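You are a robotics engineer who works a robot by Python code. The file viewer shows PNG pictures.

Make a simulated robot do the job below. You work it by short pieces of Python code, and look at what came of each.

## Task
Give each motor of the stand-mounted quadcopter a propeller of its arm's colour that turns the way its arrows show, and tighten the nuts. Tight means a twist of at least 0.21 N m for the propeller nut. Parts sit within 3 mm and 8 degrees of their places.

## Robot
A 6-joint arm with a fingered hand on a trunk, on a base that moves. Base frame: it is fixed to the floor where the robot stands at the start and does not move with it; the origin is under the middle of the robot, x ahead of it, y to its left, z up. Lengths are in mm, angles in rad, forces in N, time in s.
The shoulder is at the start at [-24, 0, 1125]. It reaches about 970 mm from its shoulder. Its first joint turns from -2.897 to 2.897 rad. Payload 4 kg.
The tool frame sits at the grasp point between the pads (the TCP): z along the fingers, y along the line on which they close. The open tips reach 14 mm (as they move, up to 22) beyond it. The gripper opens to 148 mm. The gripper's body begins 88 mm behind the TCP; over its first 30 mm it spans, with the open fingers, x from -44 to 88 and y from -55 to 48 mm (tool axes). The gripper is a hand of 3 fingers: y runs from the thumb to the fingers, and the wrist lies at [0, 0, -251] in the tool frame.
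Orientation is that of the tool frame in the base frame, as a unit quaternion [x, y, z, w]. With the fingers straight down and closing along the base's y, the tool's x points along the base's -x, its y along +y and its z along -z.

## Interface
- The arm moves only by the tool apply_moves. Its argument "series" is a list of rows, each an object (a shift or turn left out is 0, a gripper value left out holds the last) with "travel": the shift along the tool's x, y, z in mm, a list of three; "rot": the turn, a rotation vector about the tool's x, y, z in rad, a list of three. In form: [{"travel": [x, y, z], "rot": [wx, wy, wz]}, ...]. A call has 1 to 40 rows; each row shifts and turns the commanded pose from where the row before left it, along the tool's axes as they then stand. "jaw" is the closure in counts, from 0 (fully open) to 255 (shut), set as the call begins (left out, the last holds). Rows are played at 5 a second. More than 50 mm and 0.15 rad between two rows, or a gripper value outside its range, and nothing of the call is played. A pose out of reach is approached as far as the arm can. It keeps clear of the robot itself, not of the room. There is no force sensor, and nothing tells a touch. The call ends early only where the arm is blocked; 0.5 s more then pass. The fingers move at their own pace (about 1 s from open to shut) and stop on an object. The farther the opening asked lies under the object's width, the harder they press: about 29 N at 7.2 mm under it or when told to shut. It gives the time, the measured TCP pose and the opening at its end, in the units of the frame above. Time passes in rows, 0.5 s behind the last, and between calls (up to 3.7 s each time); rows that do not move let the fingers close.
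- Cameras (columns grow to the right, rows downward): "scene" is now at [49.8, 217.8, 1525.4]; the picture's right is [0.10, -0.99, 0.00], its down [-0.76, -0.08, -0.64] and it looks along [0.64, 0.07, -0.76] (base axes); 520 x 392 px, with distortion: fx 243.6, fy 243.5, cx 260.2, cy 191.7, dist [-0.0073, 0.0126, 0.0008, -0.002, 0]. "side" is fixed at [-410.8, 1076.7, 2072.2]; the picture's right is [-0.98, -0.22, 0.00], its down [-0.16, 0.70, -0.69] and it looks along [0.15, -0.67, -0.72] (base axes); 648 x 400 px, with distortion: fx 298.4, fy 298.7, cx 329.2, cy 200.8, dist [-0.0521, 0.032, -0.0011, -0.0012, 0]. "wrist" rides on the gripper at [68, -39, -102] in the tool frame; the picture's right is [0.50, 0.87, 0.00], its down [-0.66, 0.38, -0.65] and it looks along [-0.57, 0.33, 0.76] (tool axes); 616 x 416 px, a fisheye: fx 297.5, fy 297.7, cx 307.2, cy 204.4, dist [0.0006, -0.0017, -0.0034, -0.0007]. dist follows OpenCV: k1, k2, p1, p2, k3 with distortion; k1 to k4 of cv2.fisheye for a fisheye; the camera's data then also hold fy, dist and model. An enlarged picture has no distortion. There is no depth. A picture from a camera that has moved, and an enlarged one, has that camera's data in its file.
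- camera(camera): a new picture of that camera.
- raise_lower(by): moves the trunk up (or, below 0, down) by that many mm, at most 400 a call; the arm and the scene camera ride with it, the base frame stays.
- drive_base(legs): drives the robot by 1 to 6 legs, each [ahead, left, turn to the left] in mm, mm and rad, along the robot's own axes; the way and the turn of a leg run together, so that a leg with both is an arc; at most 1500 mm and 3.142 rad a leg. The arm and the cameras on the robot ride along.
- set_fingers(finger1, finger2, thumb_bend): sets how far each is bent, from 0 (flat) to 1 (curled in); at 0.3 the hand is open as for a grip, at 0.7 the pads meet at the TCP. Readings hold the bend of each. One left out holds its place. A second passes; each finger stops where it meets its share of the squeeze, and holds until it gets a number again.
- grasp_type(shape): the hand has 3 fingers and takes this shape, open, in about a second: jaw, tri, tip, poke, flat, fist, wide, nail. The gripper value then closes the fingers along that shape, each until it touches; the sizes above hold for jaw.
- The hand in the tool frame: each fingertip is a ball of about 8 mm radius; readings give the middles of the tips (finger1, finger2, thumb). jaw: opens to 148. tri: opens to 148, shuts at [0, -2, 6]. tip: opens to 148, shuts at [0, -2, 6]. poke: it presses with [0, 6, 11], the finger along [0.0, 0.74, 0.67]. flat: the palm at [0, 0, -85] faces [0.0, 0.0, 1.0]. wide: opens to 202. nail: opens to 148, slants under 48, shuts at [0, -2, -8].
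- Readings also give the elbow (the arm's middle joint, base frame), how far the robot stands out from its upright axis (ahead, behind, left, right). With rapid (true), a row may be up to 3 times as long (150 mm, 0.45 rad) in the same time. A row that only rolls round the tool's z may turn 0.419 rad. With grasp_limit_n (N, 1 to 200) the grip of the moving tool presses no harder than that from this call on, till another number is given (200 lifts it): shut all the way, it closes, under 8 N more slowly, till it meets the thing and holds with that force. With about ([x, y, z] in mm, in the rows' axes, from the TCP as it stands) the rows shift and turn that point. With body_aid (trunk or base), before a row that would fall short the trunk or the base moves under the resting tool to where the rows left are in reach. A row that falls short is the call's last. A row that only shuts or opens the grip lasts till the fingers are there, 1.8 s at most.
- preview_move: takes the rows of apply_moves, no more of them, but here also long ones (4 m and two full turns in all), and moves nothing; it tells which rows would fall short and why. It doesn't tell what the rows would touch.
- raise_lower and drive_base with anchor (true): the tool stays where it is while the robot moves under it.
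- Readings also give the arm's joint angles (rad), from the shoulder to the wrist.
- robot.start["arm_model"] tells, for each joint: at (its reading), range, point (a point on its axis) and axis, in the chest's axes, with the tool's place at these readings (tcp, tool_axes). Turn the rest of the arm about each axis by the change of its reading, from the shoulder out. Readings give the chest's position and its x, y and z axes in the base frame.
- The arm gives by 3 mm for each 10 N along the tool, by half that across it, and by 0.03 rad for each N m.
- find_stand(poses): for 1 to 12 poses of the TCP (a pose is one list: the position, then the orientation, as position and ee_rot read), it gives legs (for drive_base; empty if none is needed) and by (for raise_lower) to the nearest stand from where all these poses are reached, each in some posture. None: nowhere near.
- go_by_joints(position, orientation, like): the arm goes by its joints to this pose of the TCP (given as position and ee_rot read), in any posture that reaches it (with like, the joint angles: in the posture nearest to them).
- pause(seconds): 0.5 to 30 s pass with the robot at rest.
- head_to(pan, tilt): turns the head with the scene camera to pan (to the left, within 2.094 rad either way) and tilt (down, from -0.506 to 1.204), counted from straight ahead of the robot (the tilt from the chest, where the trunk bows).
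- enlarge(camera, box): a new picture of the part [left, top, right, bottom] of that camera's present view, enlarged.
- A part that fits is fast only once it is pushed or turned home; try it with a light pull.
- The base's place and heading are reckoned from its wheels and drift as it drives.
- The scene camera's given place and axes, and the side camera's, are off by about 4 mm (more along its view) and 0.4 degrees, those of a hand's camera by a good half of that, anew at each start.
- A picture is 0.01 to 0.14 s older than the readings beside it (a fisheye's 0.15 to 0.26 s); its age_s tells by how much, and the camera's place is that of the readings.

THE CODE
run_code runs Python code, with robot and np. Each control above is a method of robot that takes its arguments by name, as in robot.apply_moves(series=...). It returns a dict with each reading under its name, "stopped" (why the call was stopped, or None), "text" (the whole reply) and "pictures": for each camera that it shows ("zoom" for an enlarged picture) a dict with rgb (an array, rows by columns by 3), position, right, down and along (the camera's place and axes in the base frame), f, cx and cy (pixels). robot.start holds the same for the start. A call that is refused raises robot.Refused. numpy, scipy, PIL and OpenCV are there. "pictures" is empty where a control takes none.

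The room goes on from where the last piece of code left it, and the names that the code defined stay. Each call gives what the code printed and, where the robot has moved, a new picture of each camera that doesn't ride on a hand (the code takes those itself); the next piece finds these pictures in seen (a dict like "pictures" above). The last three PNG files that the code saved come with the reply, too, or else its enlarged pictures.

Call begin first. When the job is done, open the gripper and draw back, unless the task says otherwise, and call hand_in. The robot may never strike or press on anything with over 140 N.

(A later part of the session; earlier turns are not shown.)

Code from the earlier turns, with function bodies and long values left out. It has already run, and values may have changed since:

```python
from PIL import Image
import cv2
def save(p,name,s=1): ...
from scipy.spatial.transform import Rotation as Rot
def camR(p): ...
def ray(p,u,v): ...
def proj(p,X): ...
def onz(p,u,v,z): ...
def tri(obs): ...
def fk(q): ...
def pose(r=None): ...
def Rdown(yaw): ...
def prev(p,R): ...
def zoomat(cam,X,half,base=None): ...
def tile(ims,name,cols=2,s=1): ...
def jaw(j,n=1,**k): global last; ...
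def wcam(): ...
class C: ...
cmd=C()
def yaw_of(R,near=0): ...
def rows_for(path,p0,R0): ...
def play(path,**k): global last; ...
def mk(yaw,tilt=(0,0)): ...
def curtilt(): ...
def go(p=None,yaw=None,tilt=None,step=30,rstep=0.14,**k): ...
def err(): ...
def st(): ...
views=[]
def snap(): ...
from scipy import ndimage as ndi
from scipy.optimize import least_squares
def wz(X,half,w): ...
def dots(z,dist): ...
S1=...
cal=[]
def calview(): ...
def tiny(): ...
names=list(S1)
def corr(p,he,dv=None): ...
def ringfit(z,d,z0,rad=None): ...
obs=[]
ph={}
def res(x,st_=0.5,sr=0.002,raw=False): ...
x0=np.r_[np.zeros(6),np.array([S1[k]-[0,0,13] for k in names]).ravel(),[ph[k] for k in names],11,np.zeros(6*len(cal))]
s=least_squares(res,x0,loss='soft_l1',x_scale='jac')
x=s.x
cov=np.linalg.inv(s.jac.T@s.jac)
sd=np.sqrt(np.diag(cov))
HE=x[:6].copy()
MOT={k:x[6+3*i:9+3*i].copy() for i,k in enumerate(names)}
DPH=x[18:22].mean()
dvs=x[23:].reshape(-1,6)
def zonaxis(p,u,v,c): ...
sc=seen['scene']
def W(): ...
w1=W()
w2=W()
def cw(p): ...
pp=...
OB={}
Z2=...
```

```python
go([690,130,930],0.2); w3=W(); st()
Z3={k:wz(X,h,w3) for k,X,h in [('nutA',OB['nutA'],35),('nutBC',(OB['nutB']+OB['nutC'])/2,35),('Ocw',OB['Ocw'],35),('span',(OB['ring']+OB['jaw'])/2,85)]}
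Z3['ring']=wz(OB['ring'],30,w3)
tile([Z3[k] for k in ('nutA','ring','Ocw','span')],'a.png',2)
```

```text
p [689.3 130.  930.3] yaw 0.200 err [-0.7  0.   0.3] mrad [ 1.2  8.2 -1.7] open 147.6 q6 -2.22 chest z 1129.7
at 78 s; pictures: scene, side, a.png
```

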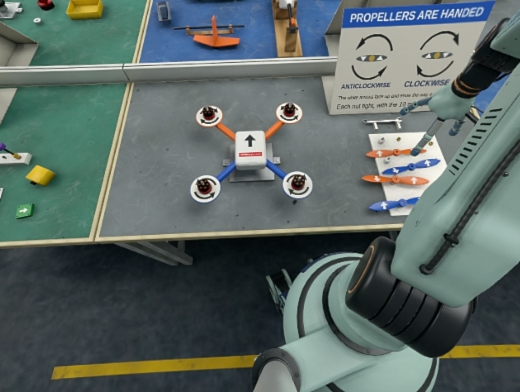

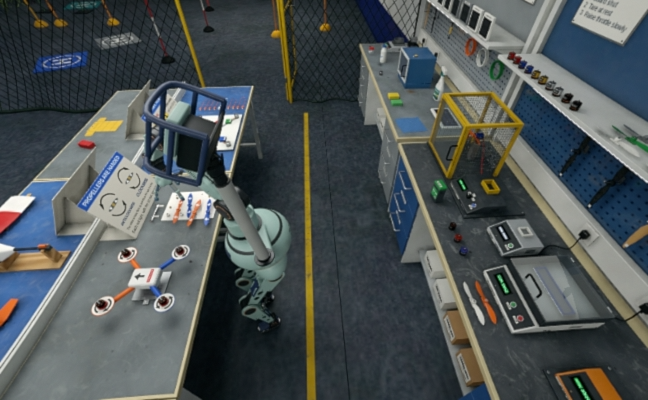

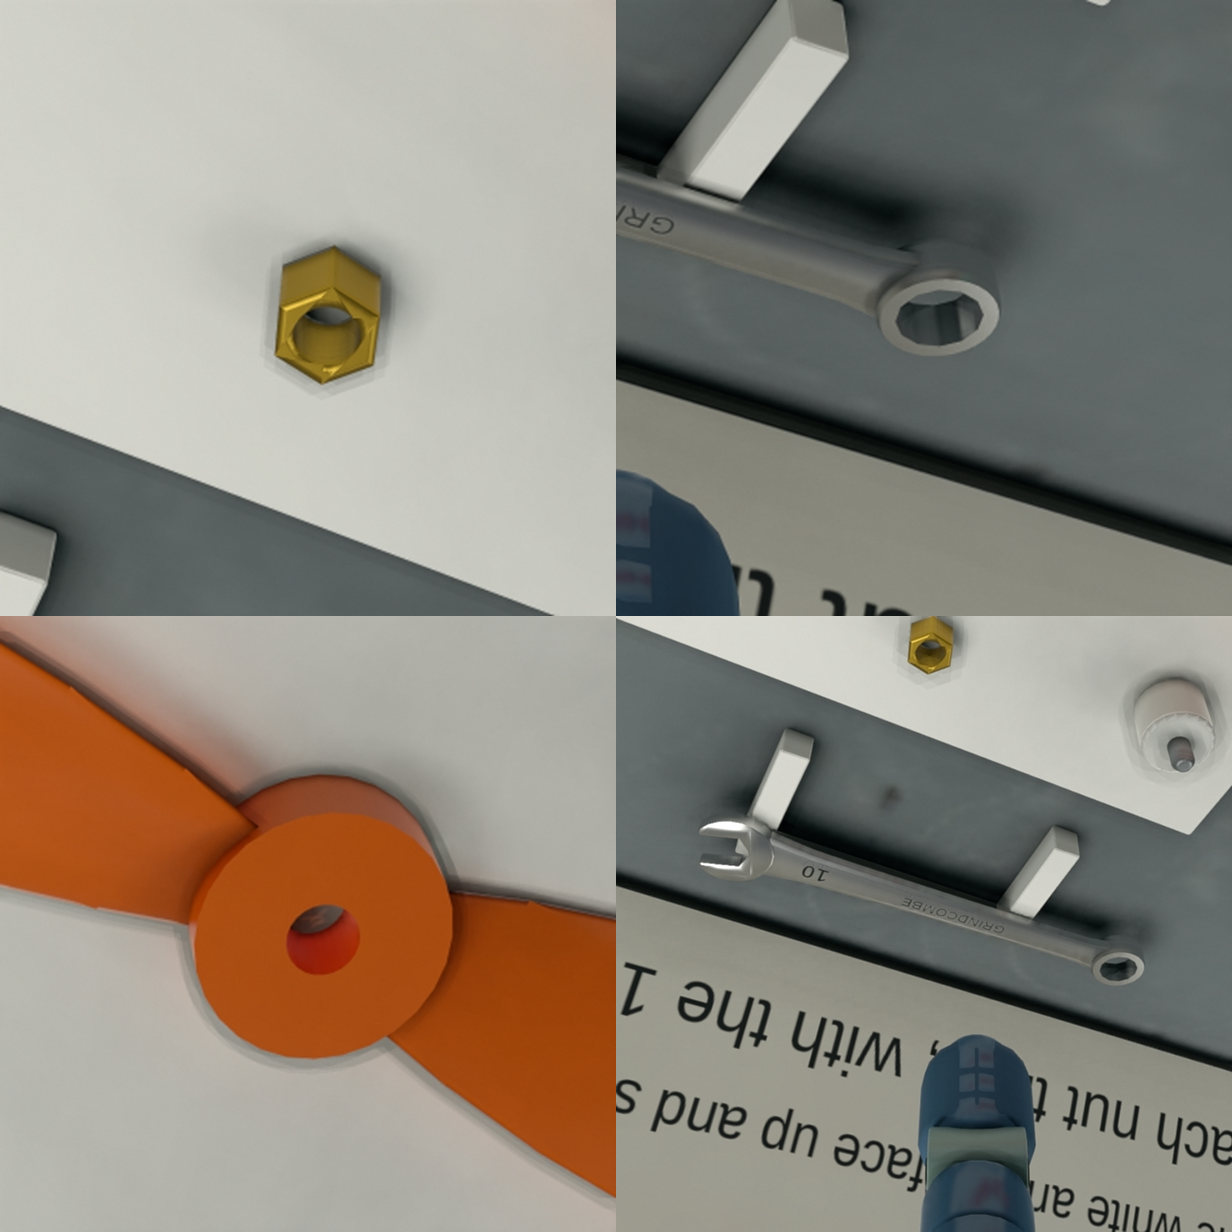

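```python
a,b=cw(Z2['nutA']),cw(Z3['nutA'])
n2=[(326,292),(364,313),(361,344),(323,361),(286,343),(287,312)]; n3=[(332,289),(381,316),(375,363),(324,383),(276,357),(280,307)]
X,e=tri([(a,*np.mean(n2,0)),(b,*np.mean(n3,0))]); print('nut top',X,e)
for p,n in((a,n2),(b,n3)):
    Pn=np.array([onz(p,u,v,X[2]) for u,v in n]); c=Pn.mean(0); print(c,np.linalg.norm(Pn-c,axis=1),np.degrees(np.arctan2(*(Pn-c)[:,1::-1].T)))
c=onz(b,332,289,X[2]); print('nut bottom',zonaxis(b,334,246,c), 'hole',np.linalg.norm(onz(b,293,333,X[2])-onz(b,363,339,X[2])))
a,b=cw(Z2['Ocw']),cw(Z3['Ocw'])
X,e=tri([(a,333,940-616),(b,323,939-616)]);print('hub top',X,e)
print('hub dia',np.linalg.norm(onz(b,194,935-616,X[2])-onz(b,452,930-616,X[2])),'hole',np.linalg.norm(onz(b,287,939-616,X[2])-onz(b,360,939-616,X[2])))
c=onz(b,328,812-616,X[2]);print('hub bottom',zonaxis(b,324,775-616,c))
a,b=cw(Z2['span']),cw(Z3['span']);rg=cw(Z3['ring'])
X,e=tri([(a,1141-616,804-616),(rg,939-616,316)]);print('ring top',X,e)
print('ring od',np.linalg.norm(onz(rg,880-616,317,X[2])-onz(rg,999-616,314,X[2])),'id',np.linalg.norm(onz(rg,896-616,317,X[2])-onz(rg,983-616,316,X[2])))
c=onz(rg,950-616,278,X[2]);print('ring bottom',zonaxis(rg,952-616,243,c))
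for nm,pa,pb in [('jaw tip1',(686,1030),(700,829)),('jaw tip2',(722,1054),(700,866)),('10',(793,988),(815,873)),('G',(988,885),(999,930)),('E',(883,941),(908,902)),('bar1 top corner',(650,924),(785,752)),('bar2 top corner',(920,784),(1055,848)),('brd corner',(1013,647),(1188,834))]:
    print(nm,*tri([(a,pa[0]-616,pa[1]-616),(b,pb[0]-616,pb[1]-616)]))
tiny()
```

```text
nut top [728.39 152.01 836.04] [0.16 0.16]
[728.6  152.   836.04] [5.68 5.67 5.4  5.43 5.66 5.41] [ 155.46   93.19   39.49  -24.66  -85.36 -138.94]
[728.25 151.97 836.04] [5.38 5.74 5.55 5.5  5.76 5.69] [-144.24  155.11   97.22   35.7   -23.89  -84.57]
nut bottom (np.float64(827.8180271837326), np.float64(0.028201982835971806)) hole 6.921749360469261
hub top [673.13 159.34 836.66] [0.14 0.14]
hub dia 22.687127009735985 hole 6.4441517342076855
hub bottom (np.float64(828.83201770412), np.float64(0.669370702381827))
ring top [775.53 265.23 836.57] [0.06 0.06]
ring od 15.399408406105826 id 11.280253147252399
ring bottom (np.float64(830.8185747869186), np.float64(0.9416971135105513))
jaw tip1 [810.47 141.17 834.89] [0.5 0.5]
jaw tip2 [820.62 147.74 836.92] [0.33 0.33]
10 [803.14 173.19 836.56] [0.15 0.15]
G [787.5  227.5  835.76] [0.11 0.11]
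E [794.69 199.24 837.28] [0.21 0.21]
bar1 top corner [776.2  144.59 830.39] [1.48 1.48]
bar2 top corner [755.36 219.25 831.9 ] [0.21 0.21]
brd corner [730.16 246.63 827.33] [0.08 0.08]
at 78 s; pictures: t.png
```

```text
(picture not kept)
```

```python
go([620,250,1050],0.2)
sc=seen['scene']; print(sc['position'])
tp=np.array([600,480,1280.])
d=tp-sc['position']; print(d, np.arctan2(d[1],d[0]), np.arctan2(-d[2],np.hypot(d[0],d[1])))
az=np.arctan2(d[1],d[0]); el=np.arctan2(-d[2],np.hypot(d[0],d[1]))
tl=el*np.array([-np.sin(az),np.cos(az)])
print(prev(tp,mk(az,tl)).split('\n')[0])
go(tp,az,tilt=tl); st()
last=robot.head_to(pan=az-0.575,tilt=el-0.13)
ims=[];PROF={}
for shp in ('jaw','nail'):
    last=robot.grasp_type(shape=shp)
    for j in (205,228):
        r=jaw(j); robot.pause(seconds=0.5); z=zoomat('scene',r['position'],26); z['tcp']=pose(); z['tips']=r['fingertips']; PROF[shp,j]=z; ims.append(z); print(shp,j,r['opening'],r['fingertips'])
tile(ims,'a.png',2)
```

```text
[ 148.2  481.  1506. ]
[ 451.8   -1.  -226. ] -0.0022133651328118554 0.46382368276604224
would fall short: row 1 (row 1: joint 5 at its end (1 is at the shoulder); short by 12.0 mm and 0.017 rad; no clear posture reaches the last pose from here; it does with the base 100.0 mm ahead and 0.0 to the left; it does with the tool turned by [0.227, 0.0, -0.122] rad about the base axes; with body_aid the robot looks for a place from which the rows are in reach)
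p [ 599.1  472.5 1271.6] yaw -0.002 err [-0.9 -7.5 -8.4] mrad [  2.4 -18.    3.7] open 147.6 q6 -1.22 chest z 1129.7
jaw 205 27.9 [[19.6, 11.2, 5.4], [-19.1, 10.2, 6.6], [-0.1, -23.5, 6.4]]
jaw 228 14.9 [[10.8, 6.5, 4.8], [-11.0, 6.8, 4.8], [-0.3, -13.6, 5.2]]
nail 205 29.4 [[18.9, 9.9, -7.4], [-20.5, 11.1, -7.7], [-0.3, -22.3, -8.5]]
nail 228 14.8 [[13.2, 7.7, -8.6], [-12.6, 7.0, -8.5], [0.5, -15.9, -8.0]]
at 95 s; pictures: scene, side, a.png
```

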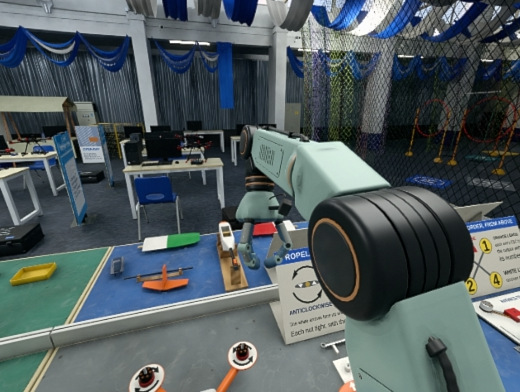

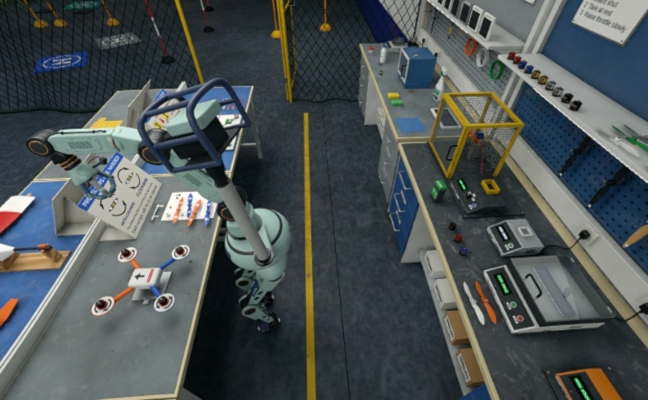

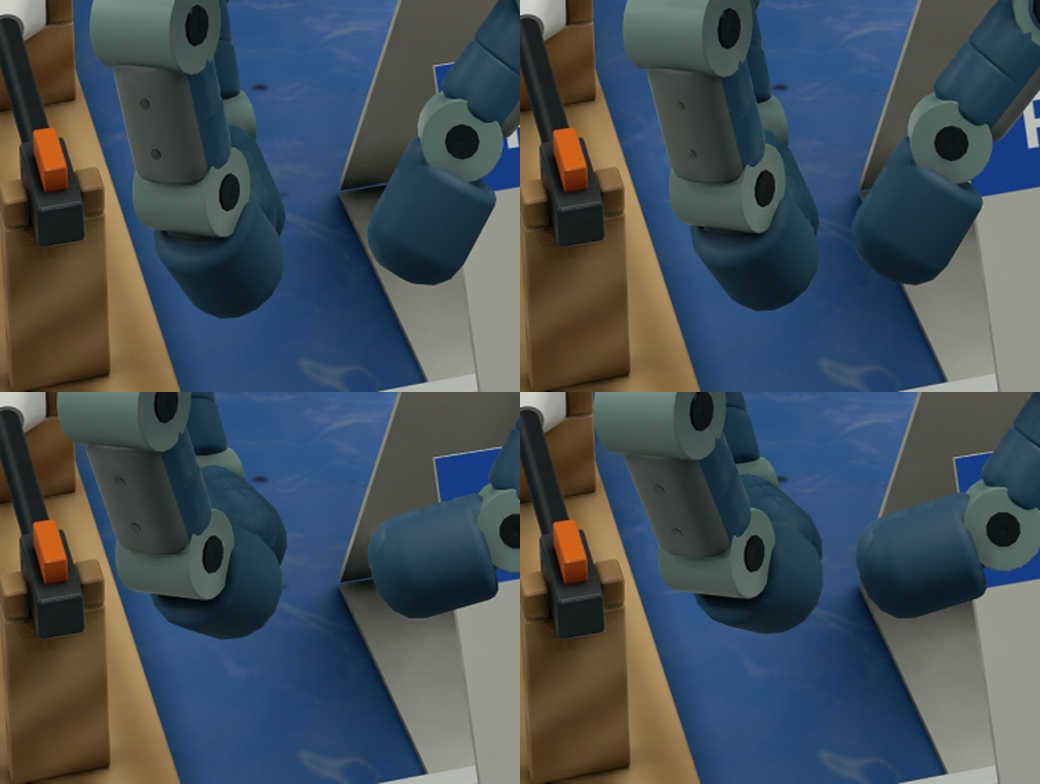

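```python
last=robot.grasp_type(shape='jaw'); jaw(150)
last=robot.head_to(pan=-0.35,tilt=1.15)
cmd.p,cmd.R=pose(); cmd.yaw=yaw_of(cmd.R,0)
go([520,460,1080],-0.5,tilt=(0,0)); st()
def calview2(k,half=40):
    w=W(); z=wz(MOT[k],half,w); d=dots(z,np.linalg.norm(MOT[k]-w['position'])); rec={'w':w,'z':{}}
    if len(d)>=3: rec['z'][k]=(z,d); cal.append(rec)
    print(len(d),end=' '); st(); return z
M=MOT['RR']; zs=[]
for y,dz in [(0.8,40),(0.0,30),(-0.8,30),(-1.6,30),(-2.4,30),(-3.2,30),(-3.7,50)]:
    go(M+[0,0,dz],y); zs.append(calview2('RR'))
tile([zs[1],zs[4]],'a.png',2)
```

```text
p [ 520.5  459.1 1077.1] yaw -0.500 err [ 0.5 -0.9 -2.9] mrad [ 3.4 -2.9  4.7] open 61.6 q6 -0.604 chest z 1129.7
4 p [450.8 452.3 969.3] yaw 0.800 err [ 0.18 -1.62 -1.31] mrad [-2.1 -5.2 -0.7] open 61.6 q6 -1.775 chest z 1129.7
5 p [451.3 452.9 960.1] yaw 0.000 err [ 0.68 -1.02 -0.51] mrad [-0. -4. -2.] open 61.6 q6 -0.986 chest z 1129.7
5 p [452.1 453.2 960.3] yaw -0.800 err [ 1.48 -0.72 -0.31] mrad [-4.2 -4.7 -5.6] open 61.6 q6 -0.171 chest z 1129.7
5 p [452.3 453.3 960.2] yaw -1.600 err [ 1.68 -0.62 -0.41] mrad [-5.7  0.1  0.9] open 61.6 q6 0.623 chest z 1129.7
4 p [451.4 453.  961.2] yaw -2.400 err [ 0.78 -0.92  0.59] mrad [ 3.3 -3.  -5.1] open 61.6 q6 1.414 chest z 1129.7
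1 p [451.6 452.9 961.2] yaw -3.200 err [ 0.98 -1.02  0.59] mrad [ 1.9 -2.1 -1.6] open 61.6 q6 2.211 chest z 1129.7
2 p [453.  454.2 980.8] yaw -3.700 err [2.38 0.28 0.19] mrad [ 3.3 -3.   3.5] open 61.6 q6 2.709 chest z 1129.7
at 117 s; pictures: scene, side, a.png
```

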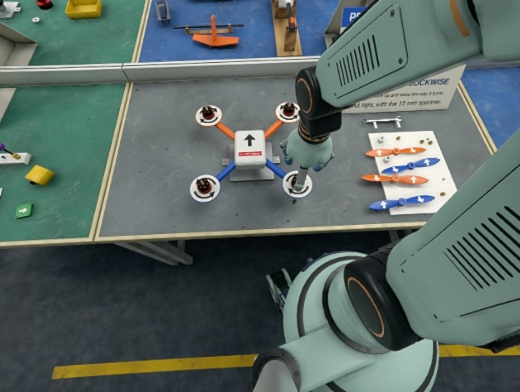

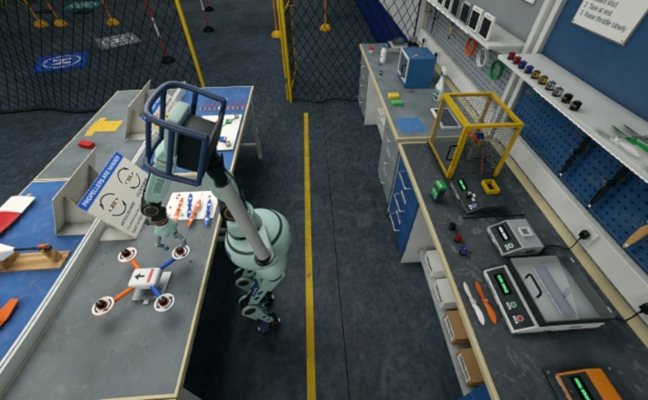

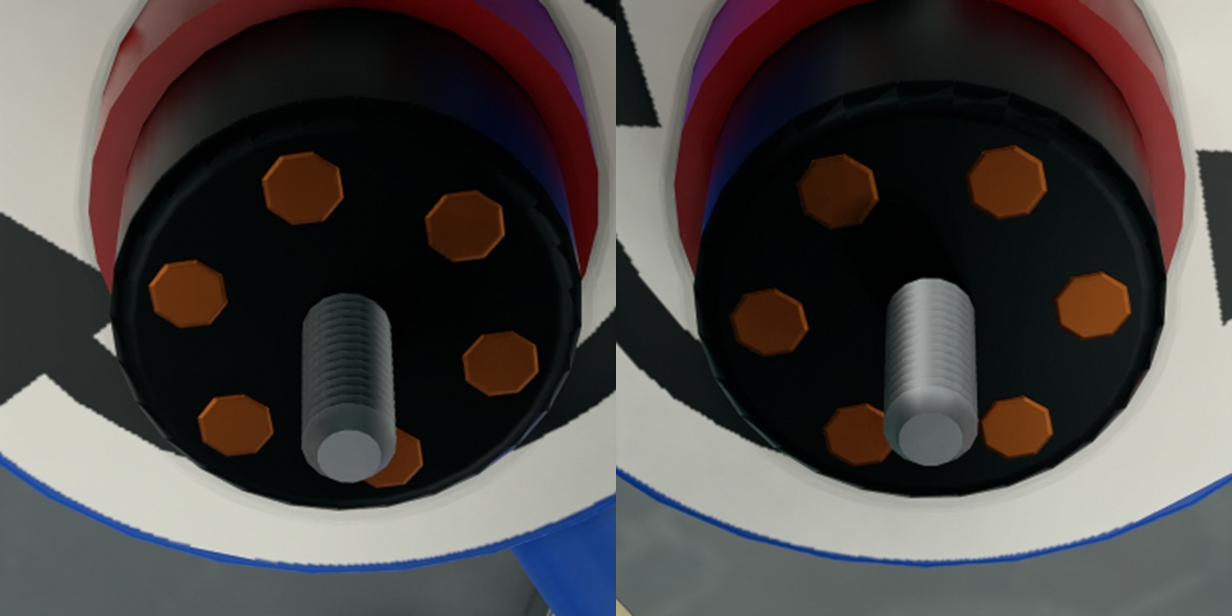

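```python
def dots(z,dist):
    im=ndi.gaussian_filter(z['rgb'].astype(float),(0.7,0.7,0)); R,G,B=im[...,0],im[...,1],im[...,2]
    m=(R-B>22)&(R>1.3*G)&(G>1.1*B)&(G>0.3*R)
    m=ndi.binary_opening(m); lab,n=ndi.label(m); o=[]
    a0=np.pi*(2.3*z['f']/dist)**2
    for i,sl in enumerate(ndi.find_objects(lab)):
        b=lab==i+1; a=b.sum()
        if not(0.3*a0<a<2*a0): continue
        ring=ndi.binary_dilation(b,iterations=5)&~ndi.binary_dilation(b,iterations=2)
        if (im[ring].max(1)<max(45,0.55*np.median(R[b]))).mean()<0.96: continue
        yy,xx=np.nonzero(b)
        if xx.min()<2 or yy.min()<2 or xx.max()>b.shape[1]-3 or yy.max()>b.shape[0]-3: continue
        o.append((xx.mean(),yy.mean(),a/a0))
    return o
cal=cal[:10]+[{'w':z,'z':{'RR':(z,None)}} for z in zs]
obs=[]
for i,rec in enumerate(cal):
    for k,(z,_) in rec['z'].items():
        d=dots(z,np.linalg.norm(MOT[k]-z['position'])); rec['z'][k]=(z,d)
        for u,v,_ in d:
            X=onz(cw(z),u,v,MOT[k][2])-MOT[k]; obs.append((i,k,z,u,v,int(np.round((np.arctan2(X[1],X[0])-DPH)/(np.pi/3)))))
print([[len(v[1]) for v in r_['z'].values()] for r_ in cal])
x0=np.r_[x[:23],np.zeros(6*len(cal))]
s=least_squares(res,x0,loss='soft_l1',x_scale='jac',kwargs=dict(st_=0.3,sr=0.001));x=s.x
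cov=np.linalg.inv(s.jac.T@s.jac);sd=np.sqrt(np.diag(cov))
print('he',x[:3],x[3:6]*1000,'sd',sd[:3],sd[3:6]*1000);print(x[6:18].reshape(4,3),sd[6:18],x[18:23]);print(x[23:].reshape(-1,6)*[1,1,1,1000,1000,1000]);print(res(x,raw=True).std())
HE=x[:6].copy(); MOT={k:x[6+3*i:9+3*i].copy() for i,k in enumerate(names)}; DPH=x[18:22].mean(); DRAD=x[22]; dvs=x[23:].reshape(-1,6)
def dotfit(z,k):
    d=dots(z,np.linalg.norm(MOT[k]-z['position'])); c=cw(z); js=[]
    for u,v,_ in d:
        X=onz(c,u,v,MOT[k][2])-MOT[k]; js.append(np.round((np.arctan2(X[1],X[0])-DPH)/(np.pi/3)))
    a=DPH+np.array(js)*np.pi/3; D=DRAD*np.c_[np.cos(a),np.sin(a),0*a]; uv=np.array(d)[:,:2]
    s=least_squares(lambda m:(proj(c,m+D)-uv).ravel(),MOT[k],loss='soft_l1'); return s.x,len(d),s.fun.std()
go(MOT['RR']+[0,0,35],-2.4)
for dp in [(0,0,0),(0.3,0,0),(0.3,0,0),(0.3,0,0),(-0.3,0,0),(-0.3,0,0),(0,0.3,0),(0,0.3,0),(0,-0.3,0),(0,0,-0.5),(0,0,-0.5),(0,0,0.5),(0,0,0.5)]:
    go(cmd.p+dp); w=W(); m,n,sd_=dotfit(wz(MOT['RR'],40,w),'RR'); p=pose()[0]
    print(dp,'cmd',cmd.p-MOT['RR'],'read',p-MOT['RR'],'vis',p-m,n,round(sd_,2),err()[1].round(1))
tiny()
```

```text
[[5], [5], [5, 5], [4, 5], [5], [2, 5], [5, 5], [2, 3, 5], [5], [4, 4], [4], [5], [5], [5], [4], [5], [5]]
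he [-0.7  -0.67  1.95] [-0.66 -2.77 -1.59] sd [0.27 1.16 1.36] [1.13 1.22 1.26]
[[622.79 762.28 930.85]
 [690.68 522.12 930.55]
 [450.52 454.61 930.69]
 [382.55 694.77 930.62]] [0.42 0.57 1.9  0.44 0.31 1.86 0.15 0.15 1.78 0.46 0.69 1.98] [-0.25 -0.25 -0.25 -0.25 10.86]
[[-0.28  0.05  0.03  0.05  0.34 -0.33]
 [-0.06  0.67 -0.32  0.46 -0.03 -0.13]
 [-0.94 -0.11  0.12 -0.29  0.86 -0.1 ]
 [ 0.41  0.17 -0.25  1.07 -0.57  0.4 ]
 [ 0.1   0.07  0.04  0.06 -0.18  0.25]
 [ 0.05  0.01 -0.   -0.05 -0.09  0.2 ]
 [ 0.04 -0.19  0.06  0.02 -0.11 -0.72]
 [-0.17  0.06 -0.53 -0.72  0.91  0.46]
 [ 0.03 -0.09 -0.04 -0.14 -0.01 -0.07]
 [ 0.05  0.22  0.4   1.14 -0.19  0.04]
 [-0.27 -0.08 -0.17 -0.07  0.01  0.16]
 [-0.03 -0.71  0.51 -0.   -0.08 -0.14]
 [-0.25  0.27 -0.07  0.06  0.03 -0.  ]
 [ 0.26 -0.35 -0.11  0.03 -0.09 -0.11]
 [ 0.25 -0.34 -0.03 -0.03 -0.09  0.01]
 [ 0.45  0.07  0.27 -0.01  0.    0.  ]
 [-0.03  0.09  0.14  0.07  0.08  0.07]]
0.16008522044420742
(0, 0, 0) cmd [ 0.  0. 35.] read [ 0.78 -1.51 34.61] vis [ 1.36 -1.17 34.36] 4 0.3 [ 1.4 -3.7  1.2]
(0.3, 0, 0) cmd [ 0.3  0.  35. ] read [ 1.78 -1.31 34.61] vis [ 1.19 -2.77 34.05] 4 0.13 [ 1.4 -3.7  1.2]
(0.3, 0, 0) cmd [ 0.6  0.  35. ] read [ 2.08 -0.61 33.01] vis [ 2.08 -0.25 33.04] 4 0.15 [ 1.4 -3.7  1.2]
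(0.3, 0, 0) cmd [ 0.9  0.  35. ] read [ 1.98 -0.71 33.11] vis [ 2.   -0.33 33.08] 4 0.14 [ 1.4 -3.7  1.2]
(-0.3, 0, 0) cmd [ 0.6  0.  35. ] read [ 0.98 -1.51 33.01] vis [ 0.49 -0.82 31.83] 5 0.14 [ 1.4 -3.7  1.2]
(-0.3, 0, 0) cmd [ 0.3  0.  35. ] read [ 2.08 -1.91 33.91] vis [ 2.23 -1.57 34.34] 4 0.16 [-0.4 -4.5  1.2]
(0, 0.3, 0) cmd [ 0.3  0.3 35. ] read [ 2.18 -1.91 33.91] vis [ 2.35 -1.58 34.26] 4 0.14 [ 1.4 -3.7  1.2]
(0, 0.3, 0) cmd [ 0.3  0.6 35. ] read [ 0.58  1.29 33.31] vis [-0.3   2.28 33.01] 4 0.19 [-0.4 -4.5  1.2]
(0, -0.3, 0) cmd [ 0.3  0.3 35. ] read [ 0.58  1.19 33.31] vis [ 0.17  0.74 33.49] 4 0.33 [ 1.4 -3.7  1.2]
(0, 0, -0.5) cmd [ 0.3  0.3 34.5] read [ 0.98  1.09 33.61] vis [ 0.49  0.78 33.83] 4 0.27 [ 1.4 -3.7  1.2]
(0, 0, -0.5) cmd [ 0.3  0.3 34. ] read [ 0.98 -0.21 33.41] vis [ 1.76 -0.57 33.68] 4 0.12 [ 1.4 -3.7  1.2]
(0, 0, 0.5) cmd [ 0.3  0.3 34.5] read [ 1.98  0.29 33.11] vis [ 1.87 -0.81 32.54] 4 0.16 [ 1.4 -3.7  1.2]
(0, 0, 0.5) cmd [ 0.3  0.3 35. ] read [ 2.08  0.39 33.01] vis [ 1.94 -0.7  32.42] 4 0.15 [ 1.4 -3.7  1.2]
at 131 s; pictures: scene, side, t.png
```

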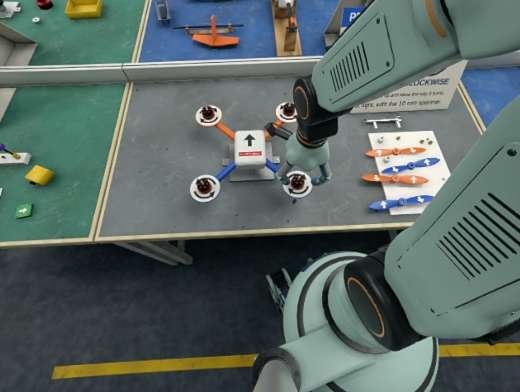

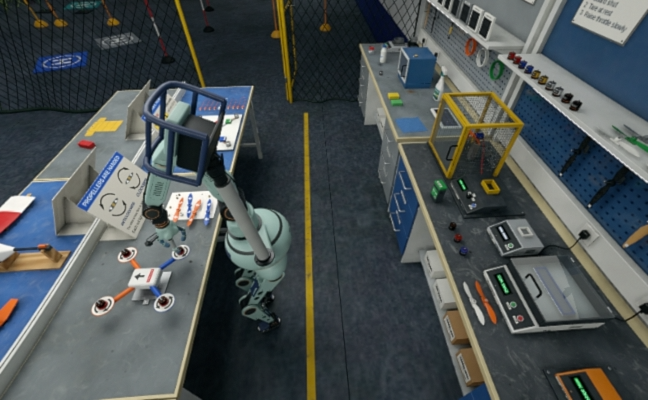

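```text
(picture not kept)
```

```python
CAMT=np.array([68,-39,-102.])
w=wcam(); p,R=pose(); 
# nominal camera pose in tool frame, from the exact start pose
w0=w
Rtc=np.array([[0.5011,0.8654,0.0002],[-0.655,0.3793,-0.6536],[-0.5657,0.3273,0.7569]]).T
u_,_,v_=np.linalg.svd(Rtc);Rtc=u_@v_
CAMT=np.mean([v['tcp'][1].inv().apply(v['position']-v['tcp'][0]) for v in views],0);print(CAMT)
print(np.mean([(Rot.from_matrix(camR(v).T@Rtc.T).inv()*v['tcp'][1]).as_rotvec() for v in views],0)*1000)
def toolof(p):
    R=Rot.from_matrix(camR(p).T@Rtc.T); return np.array(p['position'])-R.apply(CAMT),R
def meas(tag):
    w=wcam(); m,n,sd_=dotfit(wz(MOT['RR'],40,w),'RR'); p,R=toolof(w)
    print(tag,'cmd',cmd.p-MOT['RR'],'read',p-MOT['RR'],'vis',p-m,n,((R*cmd.R.inv()).as_rotvec()*1000).round(1),last['joint angles'])
for i in range(3): last=robot.pause(seconds=1); meas('pause')
for i in range(4): last=robot.apply_moves(series=[{}]); meas('zero')
for i in range(6): go(cmd.p+[(-1)**i*2,0,0]); meas('2mm')
for i in range(4): go(cmd.p+[0,0,-0.1]); meas('.1z')
tiny()
```

```text
[  68.11  -39.74 -100.61]
[ 0.49  0.47 -1.39]
pause cmd [ 0.3  0.3 35. ] read [ 1.    1.06 34.38] vis [ 0.86 -0.05 33.8 ] 4 [-0.2 -1.8  0.3] [-0.009, -0.01, 0.0, 2.48, -0.003, 0.536, 1.414]
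pause cmd [ 0.3  0.3 35. ] read [ 1.01  1.05 34.38] vis [ 0.87 -0.04 33.8 ] 4 [-0.2 -1.8  0.3] [-0.009, -0.01, 0.0, 2.48, -0.003, 0.536, 1.414]
pause cmd [ 0.3  0.3 35. ] read [ 1.01  1.05 34.38] vis [ 0.86 -0.04 33.79] 4 [-0.2 -1.8  0.3] [-0.009, -0.01, 0.0, 2.48, -0.003, 0.536, 1.414]
zero cmd [ 0.3  0.3 35. ] read [ 1.01  1.05 34.37] vis [ 0.88 -0.05 33.78] 4 [-0.2 -1.9  0.3] [-0.009, -0.01, 0.0, 2.48, -0.003, 0.536, 1.414]
zero cmd [ 0.3  0.3 35. ] read [ 1.01  1.05 34.38] vis [ 0.86 -0.06 33.77] 4 [-0.2 -1.8  0.3] [-0.009, -0.01, 0.0, 2.48, -0.003, 0.536, 1.414]
zero cmd [ 0.3  0.3 35. ] read [ 1.01  1.05 34.38] vis [ 0.85 -0.03 33.81] 4 [-0.2 -1.8  0.3] [-0.009, -0.01, 0.0, 2.48, -0.003, 0.536, 1.414]
zero cmd [ 0.3  0.3 35. ] read [ 1.01  1.05 34.38] vis [ 0.87 -0.04 33.78] 4 [-0.2 -1.8  0.3] [-0.009, -0.01, 0.0, 2.48, -0.003, 0.536, 1.414]
2mm cmd [ 2.3  0.3 35. ] read [ 2.41  0.46 32.84] vis [ 1.67  0.01 33.48] 5 [-1.  -1.5  0.9] [-0.007, -0.007, 0.0, 2.477, -0.002, 0.538, 1.412]
2mm cmd [ 0.3  0.3 35. ] read [-0.42  0.43 34.28] vis [ 1.47 -0.04 33.65] 5 [ 1.2 -1.5 -0.9] [-0.009, -0.01, 0.0, 2.48, -0.003, 0.536, 1.414]
2mm cmd [ 2.3  0.3 35. ] read [ 2.66 -0.67 33.16] vis [ 1.85  0.14 33.84] 5 [ 0.2 -1.4 -1.1] [-0.007, -0.007, 0.0, 2.477, -0.002, 0.538, 1.412]
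2mm cmd [ 0.3  0.3 35. ] read [ 1.2   0.48 34.58] vis [ 1.38  0.02 33.83] 4 [-0.4 -2.4 -1.7] [-0.009, -0.014, 0.0, 2.48, -0.003, 0.539, 1.414]
2mm cmd [ 2.3  0.3 35. ] read [ 1.43 -0.67 35.74] vis [ 2.   -1.02 34.81] 5 [ 1.8 -1.4 -2.8] [-0.003, -0.01, 0.0, 2.477, -0.002, 0.541, 1.408]
2mm cmd [ 0.3  0.3 35. ] read [ 0.53 -0.82 34.38] vis [ 1.47 -0.75 34.64] 5 [ 1.9 -3.6 -0.4] [-0.007, -0.014, 0.0, 2.48, -0.003, 0.539, 1.412]
.1z cmd [ 0.3  0.3 34.9] read [ 0.43 -0.83 34.38] vis [ 0.87 -0.81 34.66] 4 [ 1.8 -3.5 -0.3] [-0.007, -0.014, 0.0, 2.482, -0.003, 0.539, 1.412]
.1z cmd [ 0.3  0.3 34.8] read [ 0.99 -0.18 32.75] vis [ 0.88 -0.83 34.66] 5 [ 1.3 -2.2 -0.4] [-0.007, -0.01, 0.0, 2.482, -0.003, 0.536, 1.412]
.1z cmd [ 0.3  0.3 34.7] read [ 0.88 -0.18 32.85] vis [ 0.98 -0.75 33.66] 4 [ 1.3 -2.1 -0.4] [-0.007, -0.01, 0.0, 2.482, -0.002, 0.536, 1.412]
.1z cmd [ 0.3  0.3 34.6] read [ 0.89 -0.18 32.85] vis [ 0.89 -0.81 33.72] 4 [ 1.3 -2.2 -0.3] [-0.007, -0.01, 0.0, 2.482, -0.003, 0.536, 1.412]
at 140 s; pictures: scene, side, t.png
```

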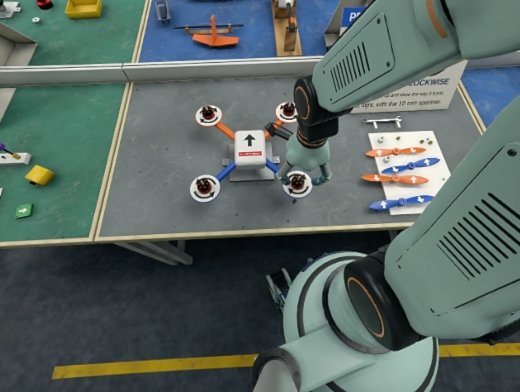

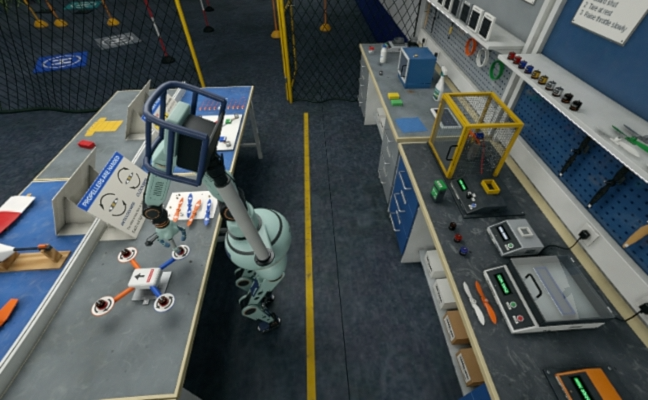

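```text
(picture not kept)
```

```python
go(MOT['RR']+[0,0,35],-2.1)
def vis():
    last_=robot.pause(seconds=0.5); w=wcam(); m,n,sd_=dotfit(wz(MOT['RR'],40,w),'RR'); p,R=toolof(w); return p-m,n,np.array(last_['position'])-p,R
log=[]
for ax in range(3):
    for stp in [0.5]*8+[-0.5]*8:
        d=np.zeros(3);d[ax]=stp; go(cmd.p+d); v,n,dd,R=vis(); log.append(np.r_[ax,cmd.p-MOT['RR'],v,n,dd])
log=np.array(log)
import matplotlib; matplotlib.use('Agg'); import matplotlib.pyplot as plt
fig,axs=plt.subplots(1,3,figsize=(12,3.5))
for i in range(3): axs[i].plot(log[:,1+i],'k-'); axs[i].plot(log[:,4+i],'r.-'); axs[i].grid()
plt.tight_layout();plt.savefig('a.png',dpi=80);plt.close()
print(log[:,7],log[:,8:].mean(0),log[:,8:].std(0))
```

```text
Traceback (most recent call last):
  File "code24", line 10, in <module>
    import matplotlib; matplotlib.use('Agg'); import matplotlib.pyplot as plt
    ^^^^^^^^^^^^^^^^^
ModuleNotFoundError: No module named 'matplotlib'
at 184 s; pictures: scene, side, 550_zoom.png, 554_zoom.png, 558_zoom.png
```

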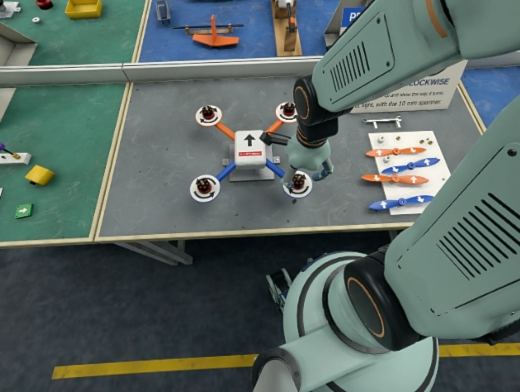

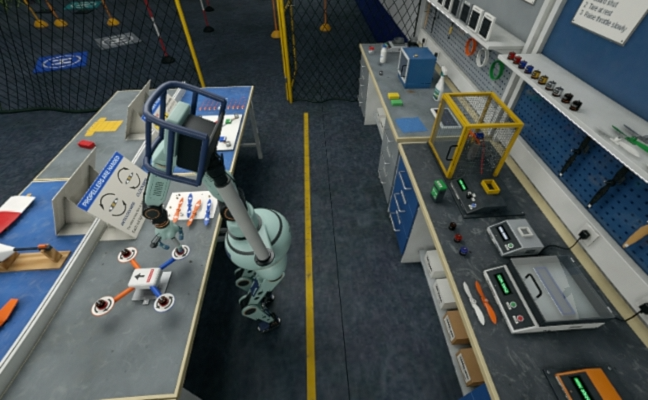

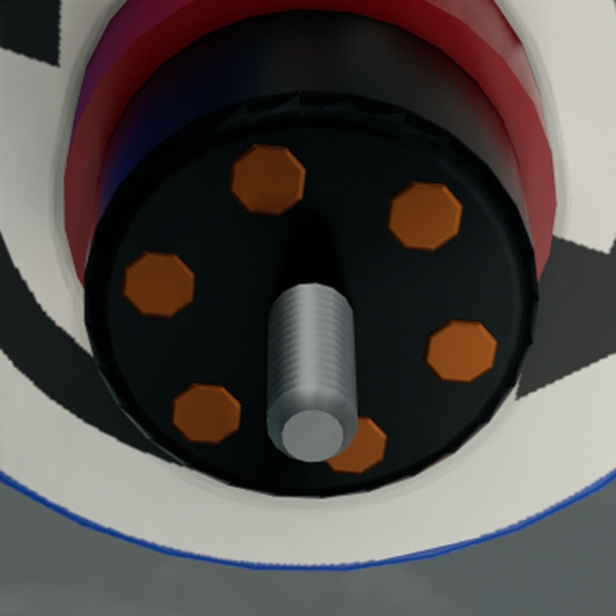

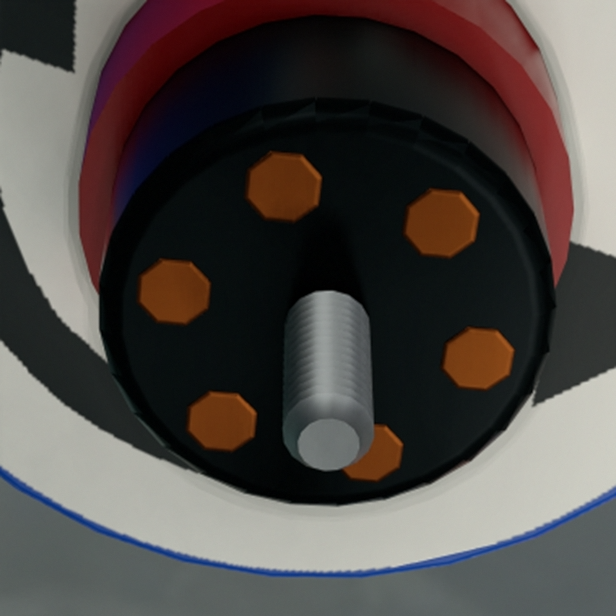

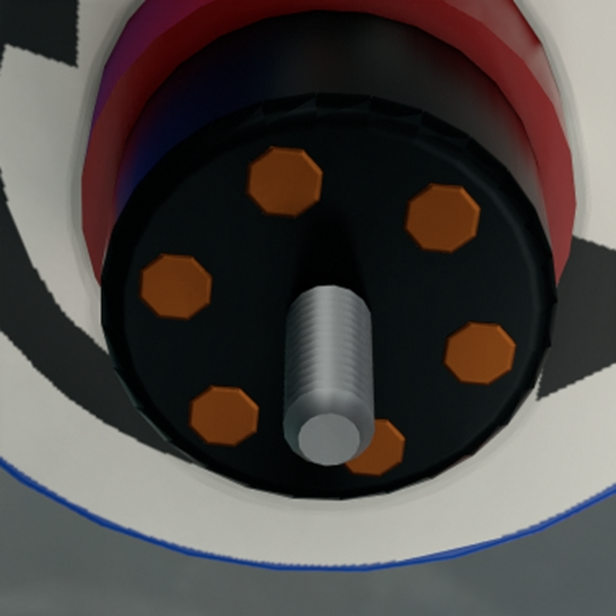

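```python
for ax in range(3):
    L=log[log[:,0]==ax]; print('axis',ax); print(' cmd',L[:,1+ax].round(1)); 
    for j in range(3): print(' vis%d'%j,L[:,4+j].round(1))
print(log[:,8:].mean(0),log[:,8:].std(0))
```

```text
axis 0
 cmd [0.5 1.  1.5 2.  2.5 3.  3.5 4.  3.5 3.  2.5 2.  1.5 1.  0.5 0. ]
 vis0 [0.8 1.4 2.3 2.3 2.3 2.7 3.7 3.9 3.8 3.8 3.  3.  1.9 1.9 1.9 1. ]
 vis1 [ 0.1  0.2  0.4  0.4  0.4  0.4  0.7  0.1  0.1  0.1 -0.1 -0.1 -0.2 -0.3 -0.3 -0.6]
 vis2 [34.1 34.1 34.2 34.2 34.2 33.4 33.7 33.5 33.5 33.5 33.7 33.6 33.7 33.7 33.7 33.5]
axis 1
 cmd [0.5 1.  1.5 2.  2.5 3.  3.5 4.  3.5 3.  2.5 2.  1.5 1.  0.5 0. ]
 vis0 [ 0.9  0.7  0.6  0.6  0.2  0.3  0.3 -0.1  0.1  0.3  0.5  0.5  0.5  0.7 -0.2 -0.2]
 vis1 [-0.6  0.4  1.4  1.4  2.4  2.4  2.5  3.9  3.2  2.3  1.3  1.3  1.3  0.4  0.3  0.3]
 vis2 [33.5 33.5 33.6 33.6 34.8 34.7 34.6 34.6 34.  33.9 33.8 33.8 33.8 34.  34.1 34.1]
axis 2
 cmd [35.5 36.  36.5 37.  37.5 38.  38.5 39.  38.5 38.  37.5 37.  36.5 36.  35.5 35. ]
 vis0 [0.1 0.  0.  0.  0.8 0.8 0.8 0.9 0.9 0.9 0.6 0.6 0.6 0.1 0.1 1.1]
 vis1 [-0.8 -0.8 -0.8 -0.8 -1.4 -1.4 -1.4 -1.3 -1.3 -1.3 -0.4 -0.3 -0.4 -0.5 -0.5 -0.3]
 vis2 [34.8 34.8 35.7 35.7 36.3 36.3 36.3 37.5 37.5 37.5 36.5 36.5 35.5 34.8 33.7 33.7]
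[ 0.44 -0.34  0.18] [0.63 0.82 0.89]
at 184 s; pictures: none, as the robot has not moved
```

```python
from scipy.spatial import ConvexHull
def pproj(c,X):
    Y=(X-c['position'])@camR(c).T; return np.c_[c['f']*Y[:,0]/Y[:,2]+c['cx'],c['f']*Y[:,1]/Y[:,2]+c['cy']]
def fingermask(rgb):
    h=cv2.cvtColor(rgb,cv2.COLOR_RGB2HSV).astype(int)
    m=(h[...,0]>=92)&(h[...,0]<=110)&(h[...,1]>70)&(h[...,2]>18)
    return ndi.binary_opening(m,iterations=2)
def gold(rgb):
    f=rgb.astype(float);R,G,B=f[...,0],f[...,1],f[...,2]
    hue=(G-B)/np.maximum(R-B,1e-3); sat=(R-B)/(R+8)
    return np.clip((sat-0.15)/0.35,0,1)*np.clip((hue-0.52)/0.12,0,1)*np.clip((1.25-hue)/0.1,0,1)
def edgefit(c,model,x0,feat,widths=(20,10,5,3),prior=None,signed=False,thr=2.0,excl=None):
    x=np.array(x0,float); F=feat if feat.ndim==3 else feat[...,None]; H,Wd=F.shape[:2]
    for wd in widths:
        fn=model(x)                      # fn(x)-> points ; fixed visibility
        Pp,Tt=fn(x); uv=pproj(c,Pp); t=pproj(c,Pp+0.01*Tt)-uv; t/=np.linalg.norm(t,axis=1)[:,None]+1e-12; n=np.c_[t[:,1],-t[:,0]]
        s=np.arange(-wd-1,wd+1.01,0.5); prof=0
        for o in (-1.5,0,1.5):
            pts=uv[:,None]+s[None,:,None]*n[:,None]+o*t[:,None]
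            prof=prof+np.stack([ndi.map_coordinates(F[...,k],[pts[...,1],pts[...,0]],order=1,mode='nearest') for k in range(F.shape[2])],-1)/3
        g=ndi.gaussian_filter1d(prof,2.0,axis=1,order=1)*2
        g=np.clip(-g[...,0],0,None) if signed else np.linalg.norm(g,axis=2)
        sc_=g*np.exp(-0.5*(s/(wd*0.9))**2); i=sc_[:,2:-2].argmax(1)+2; r_=np.arange(len(i))
        a,b,d=g[r_,i-1],g[r_,i],g[r_,i+1]; off=s[i]+0.5*np.clip(0.5*(a-d)/(a-2*b+d-1e-9),-1,1)
        tg=uv+off[:,None]*n; ok=(b>thr)&(b>=a)&(b>=d)&(tg[:,0]>2)&(tg[:,0]<Wd-3)&(tg[:,1]>2)&(tg[:,1]<H-3)
        if excl is not None: ok&=~excl[np.clip(tg[:,1],0,H-1).astype(int),np.clip(tg[:,0],0,Wd-1).astype(int)]
        def rf(x):
            r=((pproj(c,fn(x)[0])-tg)*n).sum(1)[ok]
            return r if prior is None else np.r_[r,(x-prior[0])/prior[1]]
        so=least_squares(rf,x,loss='cauchy',f_scale=max(0.8,wd/5),x_scale='jac'); x=so.x
    r=rf(x)[:ok.sum()]
    return x,dict(n=int((abs(r)<1.5).sum()),N=len(ok),rms=float(np.sqrt(np.mean(r[abs(r)<1.5]**2))) if (abs(r)<1.5).any() else 9,uv=pproj(c,fn(x)[0]),tg=tg[ok])
def tiltR(x): return Rot.from_rotvec([x[3],x[4],0]).as_matrix()
def circles(specs):   # (radius, dz, n, a0, a1)
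    L=[];T=[]
    for r_,dz,n,a0,a1 in specs:
        a=np.linspace(a0,a1,n,endpoint=False); L.append(np.c_[r_*np.cos(a),r_*np.sin(a),dz+0*a]); T.append(np.c_[-np.sin(a),np.cos(a),0*a])
    L=np.vstack(L);T=np.vstack(T)
    return lambda x0:(lambda x:(x[:3]+L@tiltR(x).T,T@tiltR(x).T))
RH,RHOLE=11.4,3.2
def hubfit(c,X0,tilt=(0,0),st_=1e-4,sz=5,widths=(25,12,5,3),hole=True):
    x0=np.r_[X0,tilt]; sp=[(RH,0,90,0,2*np.pi)]+([(RHOLE,0,40,0,2*np.pi)] if hole else [])
    return edgefit(c,circles(sp),x0,c['rgb'].astype(float),widths,prior=(x0,np.array([20,20,sz,st_,st_])),excl=ndi.binary_dilation(fingermask(c['rgb']),iterations=4),thr=1.2)
NR=5.62;NH=8.0
def nutverts(x):
    a=x[5]+np.arange(6)*np.pi/3; V=np.c_[NR*np.cos(a),NR*np.sin(a),0*a]; return x[:3]+np.vstack([V,V-[0,0,NH]])@tiltR(x).T
def nutmodel(c):
    def m(x0):
        h=ConvexHull(pproj(c,nutverts(x0))).vertices; E=[(h[i],h[(i+1)%len(h)]) for i in range(len(h))]
        I=np.repeat([e[0] for e in E],12);J=np.repeat([e[1] for e in E],12);t=np.tile(np.linspace(.15,.85,12),len(E))[:,None]
        def fn(x):
            V=nutverts(x); return V[I]*(1-t)+V[J]*t,V[J]-V[I]
        return fn
    return m
def nutfit(c,X0,phi=None,tilt=(0,0),st_=1e-4,sz=5,excl=None,widths=(25,12,5,3)):
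    g=ndi.gaussian_filter(gold(c['rgb']),0.7)*100; best=None
    for p0 in ([phi] if phi is not None else np.arange(3)*np.pi/9):
        x0=np.r_[X0,tilt,p0]; o=edgefit(c,nutmodel(c),x0,g,widths,prior=(x0,np.array([20,20,sz,st_,st_,5])),signed=True,thr=4,excl=excl)
        if best is None or o[1]['n']>best[1]['n']: best=o
    return best
def draw(c,*infos,crop=None):
    im=c['rgb'].copy()
    for inf in infos:
        for u,v in inf['uv']: cv2.circle(im,(int(round(u*16)),int(round(v*16))),18,(0,255,0),-1,cv2.LINE_AA,4)
    if crop:
        u,v=np.clip(np.mean(infos[0]['uv'],0),crop,616-crop).astype(int); im=im[v-crop:v+crop,u-crop:u+crop]
    return im
def brief(inf): return 'n %d/%d rms %.2f'%(inf['n'],inf['N'],inf['rms'])
ims=[]
for Z in (Z2,Z3):
    c=cw(Z['Ocw']); xx,inf=hubfit(c,[673.1,159.3,836.6]); print(xx,brief(inf)); ims.append(draw(c,inf,crop=160))
    c=cw(Z['nutA']); xx,inf=nutfit(c,[728.4,152,836]); print(xx,np.degrees(xx[5])%60,brief(inf)); ims.append(draw(c,inf,crop=160))
tile(ims,'a.png',4)
```

```text
[674.02 159.01 834.95  -0.     0.  ] n 97/130 rms 0.24
[730.23 151.18 833.25  -0.    -0.     0.6 ] 34.28862578698155 n 95/96 rms 0.50
[673.3  160.07 835.04  -0.     0.  ] n 104/130 rms 0.41
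[729.33 152.78 833.74  -0.    -0.     0.57] 32.50341237078046 n 72/96 rms 0.51
at 184 s; pictures: a.png
```

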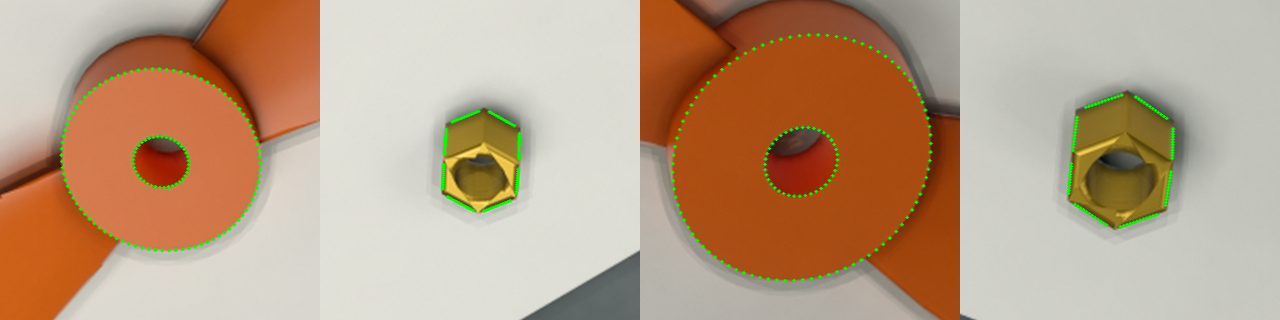

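```python
go(cmd.p+[0,0,40],-1.0); jaw(150)
H=np.array([562.4,169,851.3]); go([H[0],H[1],1000]); 
hv=[]
for y in (-0.2,-1.2,-2.2,-3.2,-4.2):
    go(H+[0,0,32],y); w=W(); c=cw(wz(H,62,w)); xx,inf=hubfit(c,H,widths=(30,15,6,3)); hv.append((c,xx,inf)); print(xx,brief(inf),w['q'][6])
X,e=tri([(c,*pproj(c,xx[None,:3])[0]) for c,xx,inf in hv]);print(X,e)
print('radius',[RH*np.linalg.norm(X-c['position'])/np.linalg.norm(xx[:3]-c['position']) for c,xx,inf in hv])
tile([draw(c,inf) for c,xx,inf in hv[:4]],'a.png',2)
```

```text
[560.18 169.99 851.97  -0.    -0.  ] n 109/130 rms 0.26 -1.957
[562.45 169.94 850.26   0.     0.  ] n 107/130 rms 0.23 -0.946
[562.51 168.67 851.23  -0.    -0.  ] n 109/130 rms 0.23 0.045
[561.82 168.13 850.75   0.    -0.  ] n 99/130 rms 0.25 1.035
[562.11 170.06 850.43   0.    -0.  ] n 110/130 rms 0.27 2.03
[562.03 169.48 851.01] [1.42 0.71 0.95 1.23 0.57]
radius [np.float64(11.522919487564458), np.float64(11.350302615583919), np.float64(11.384868751651872), np.float64(11.353031513846561), np.float64(11.354176416137788)]
at 201 s; pictures: scene, side, a.png
```

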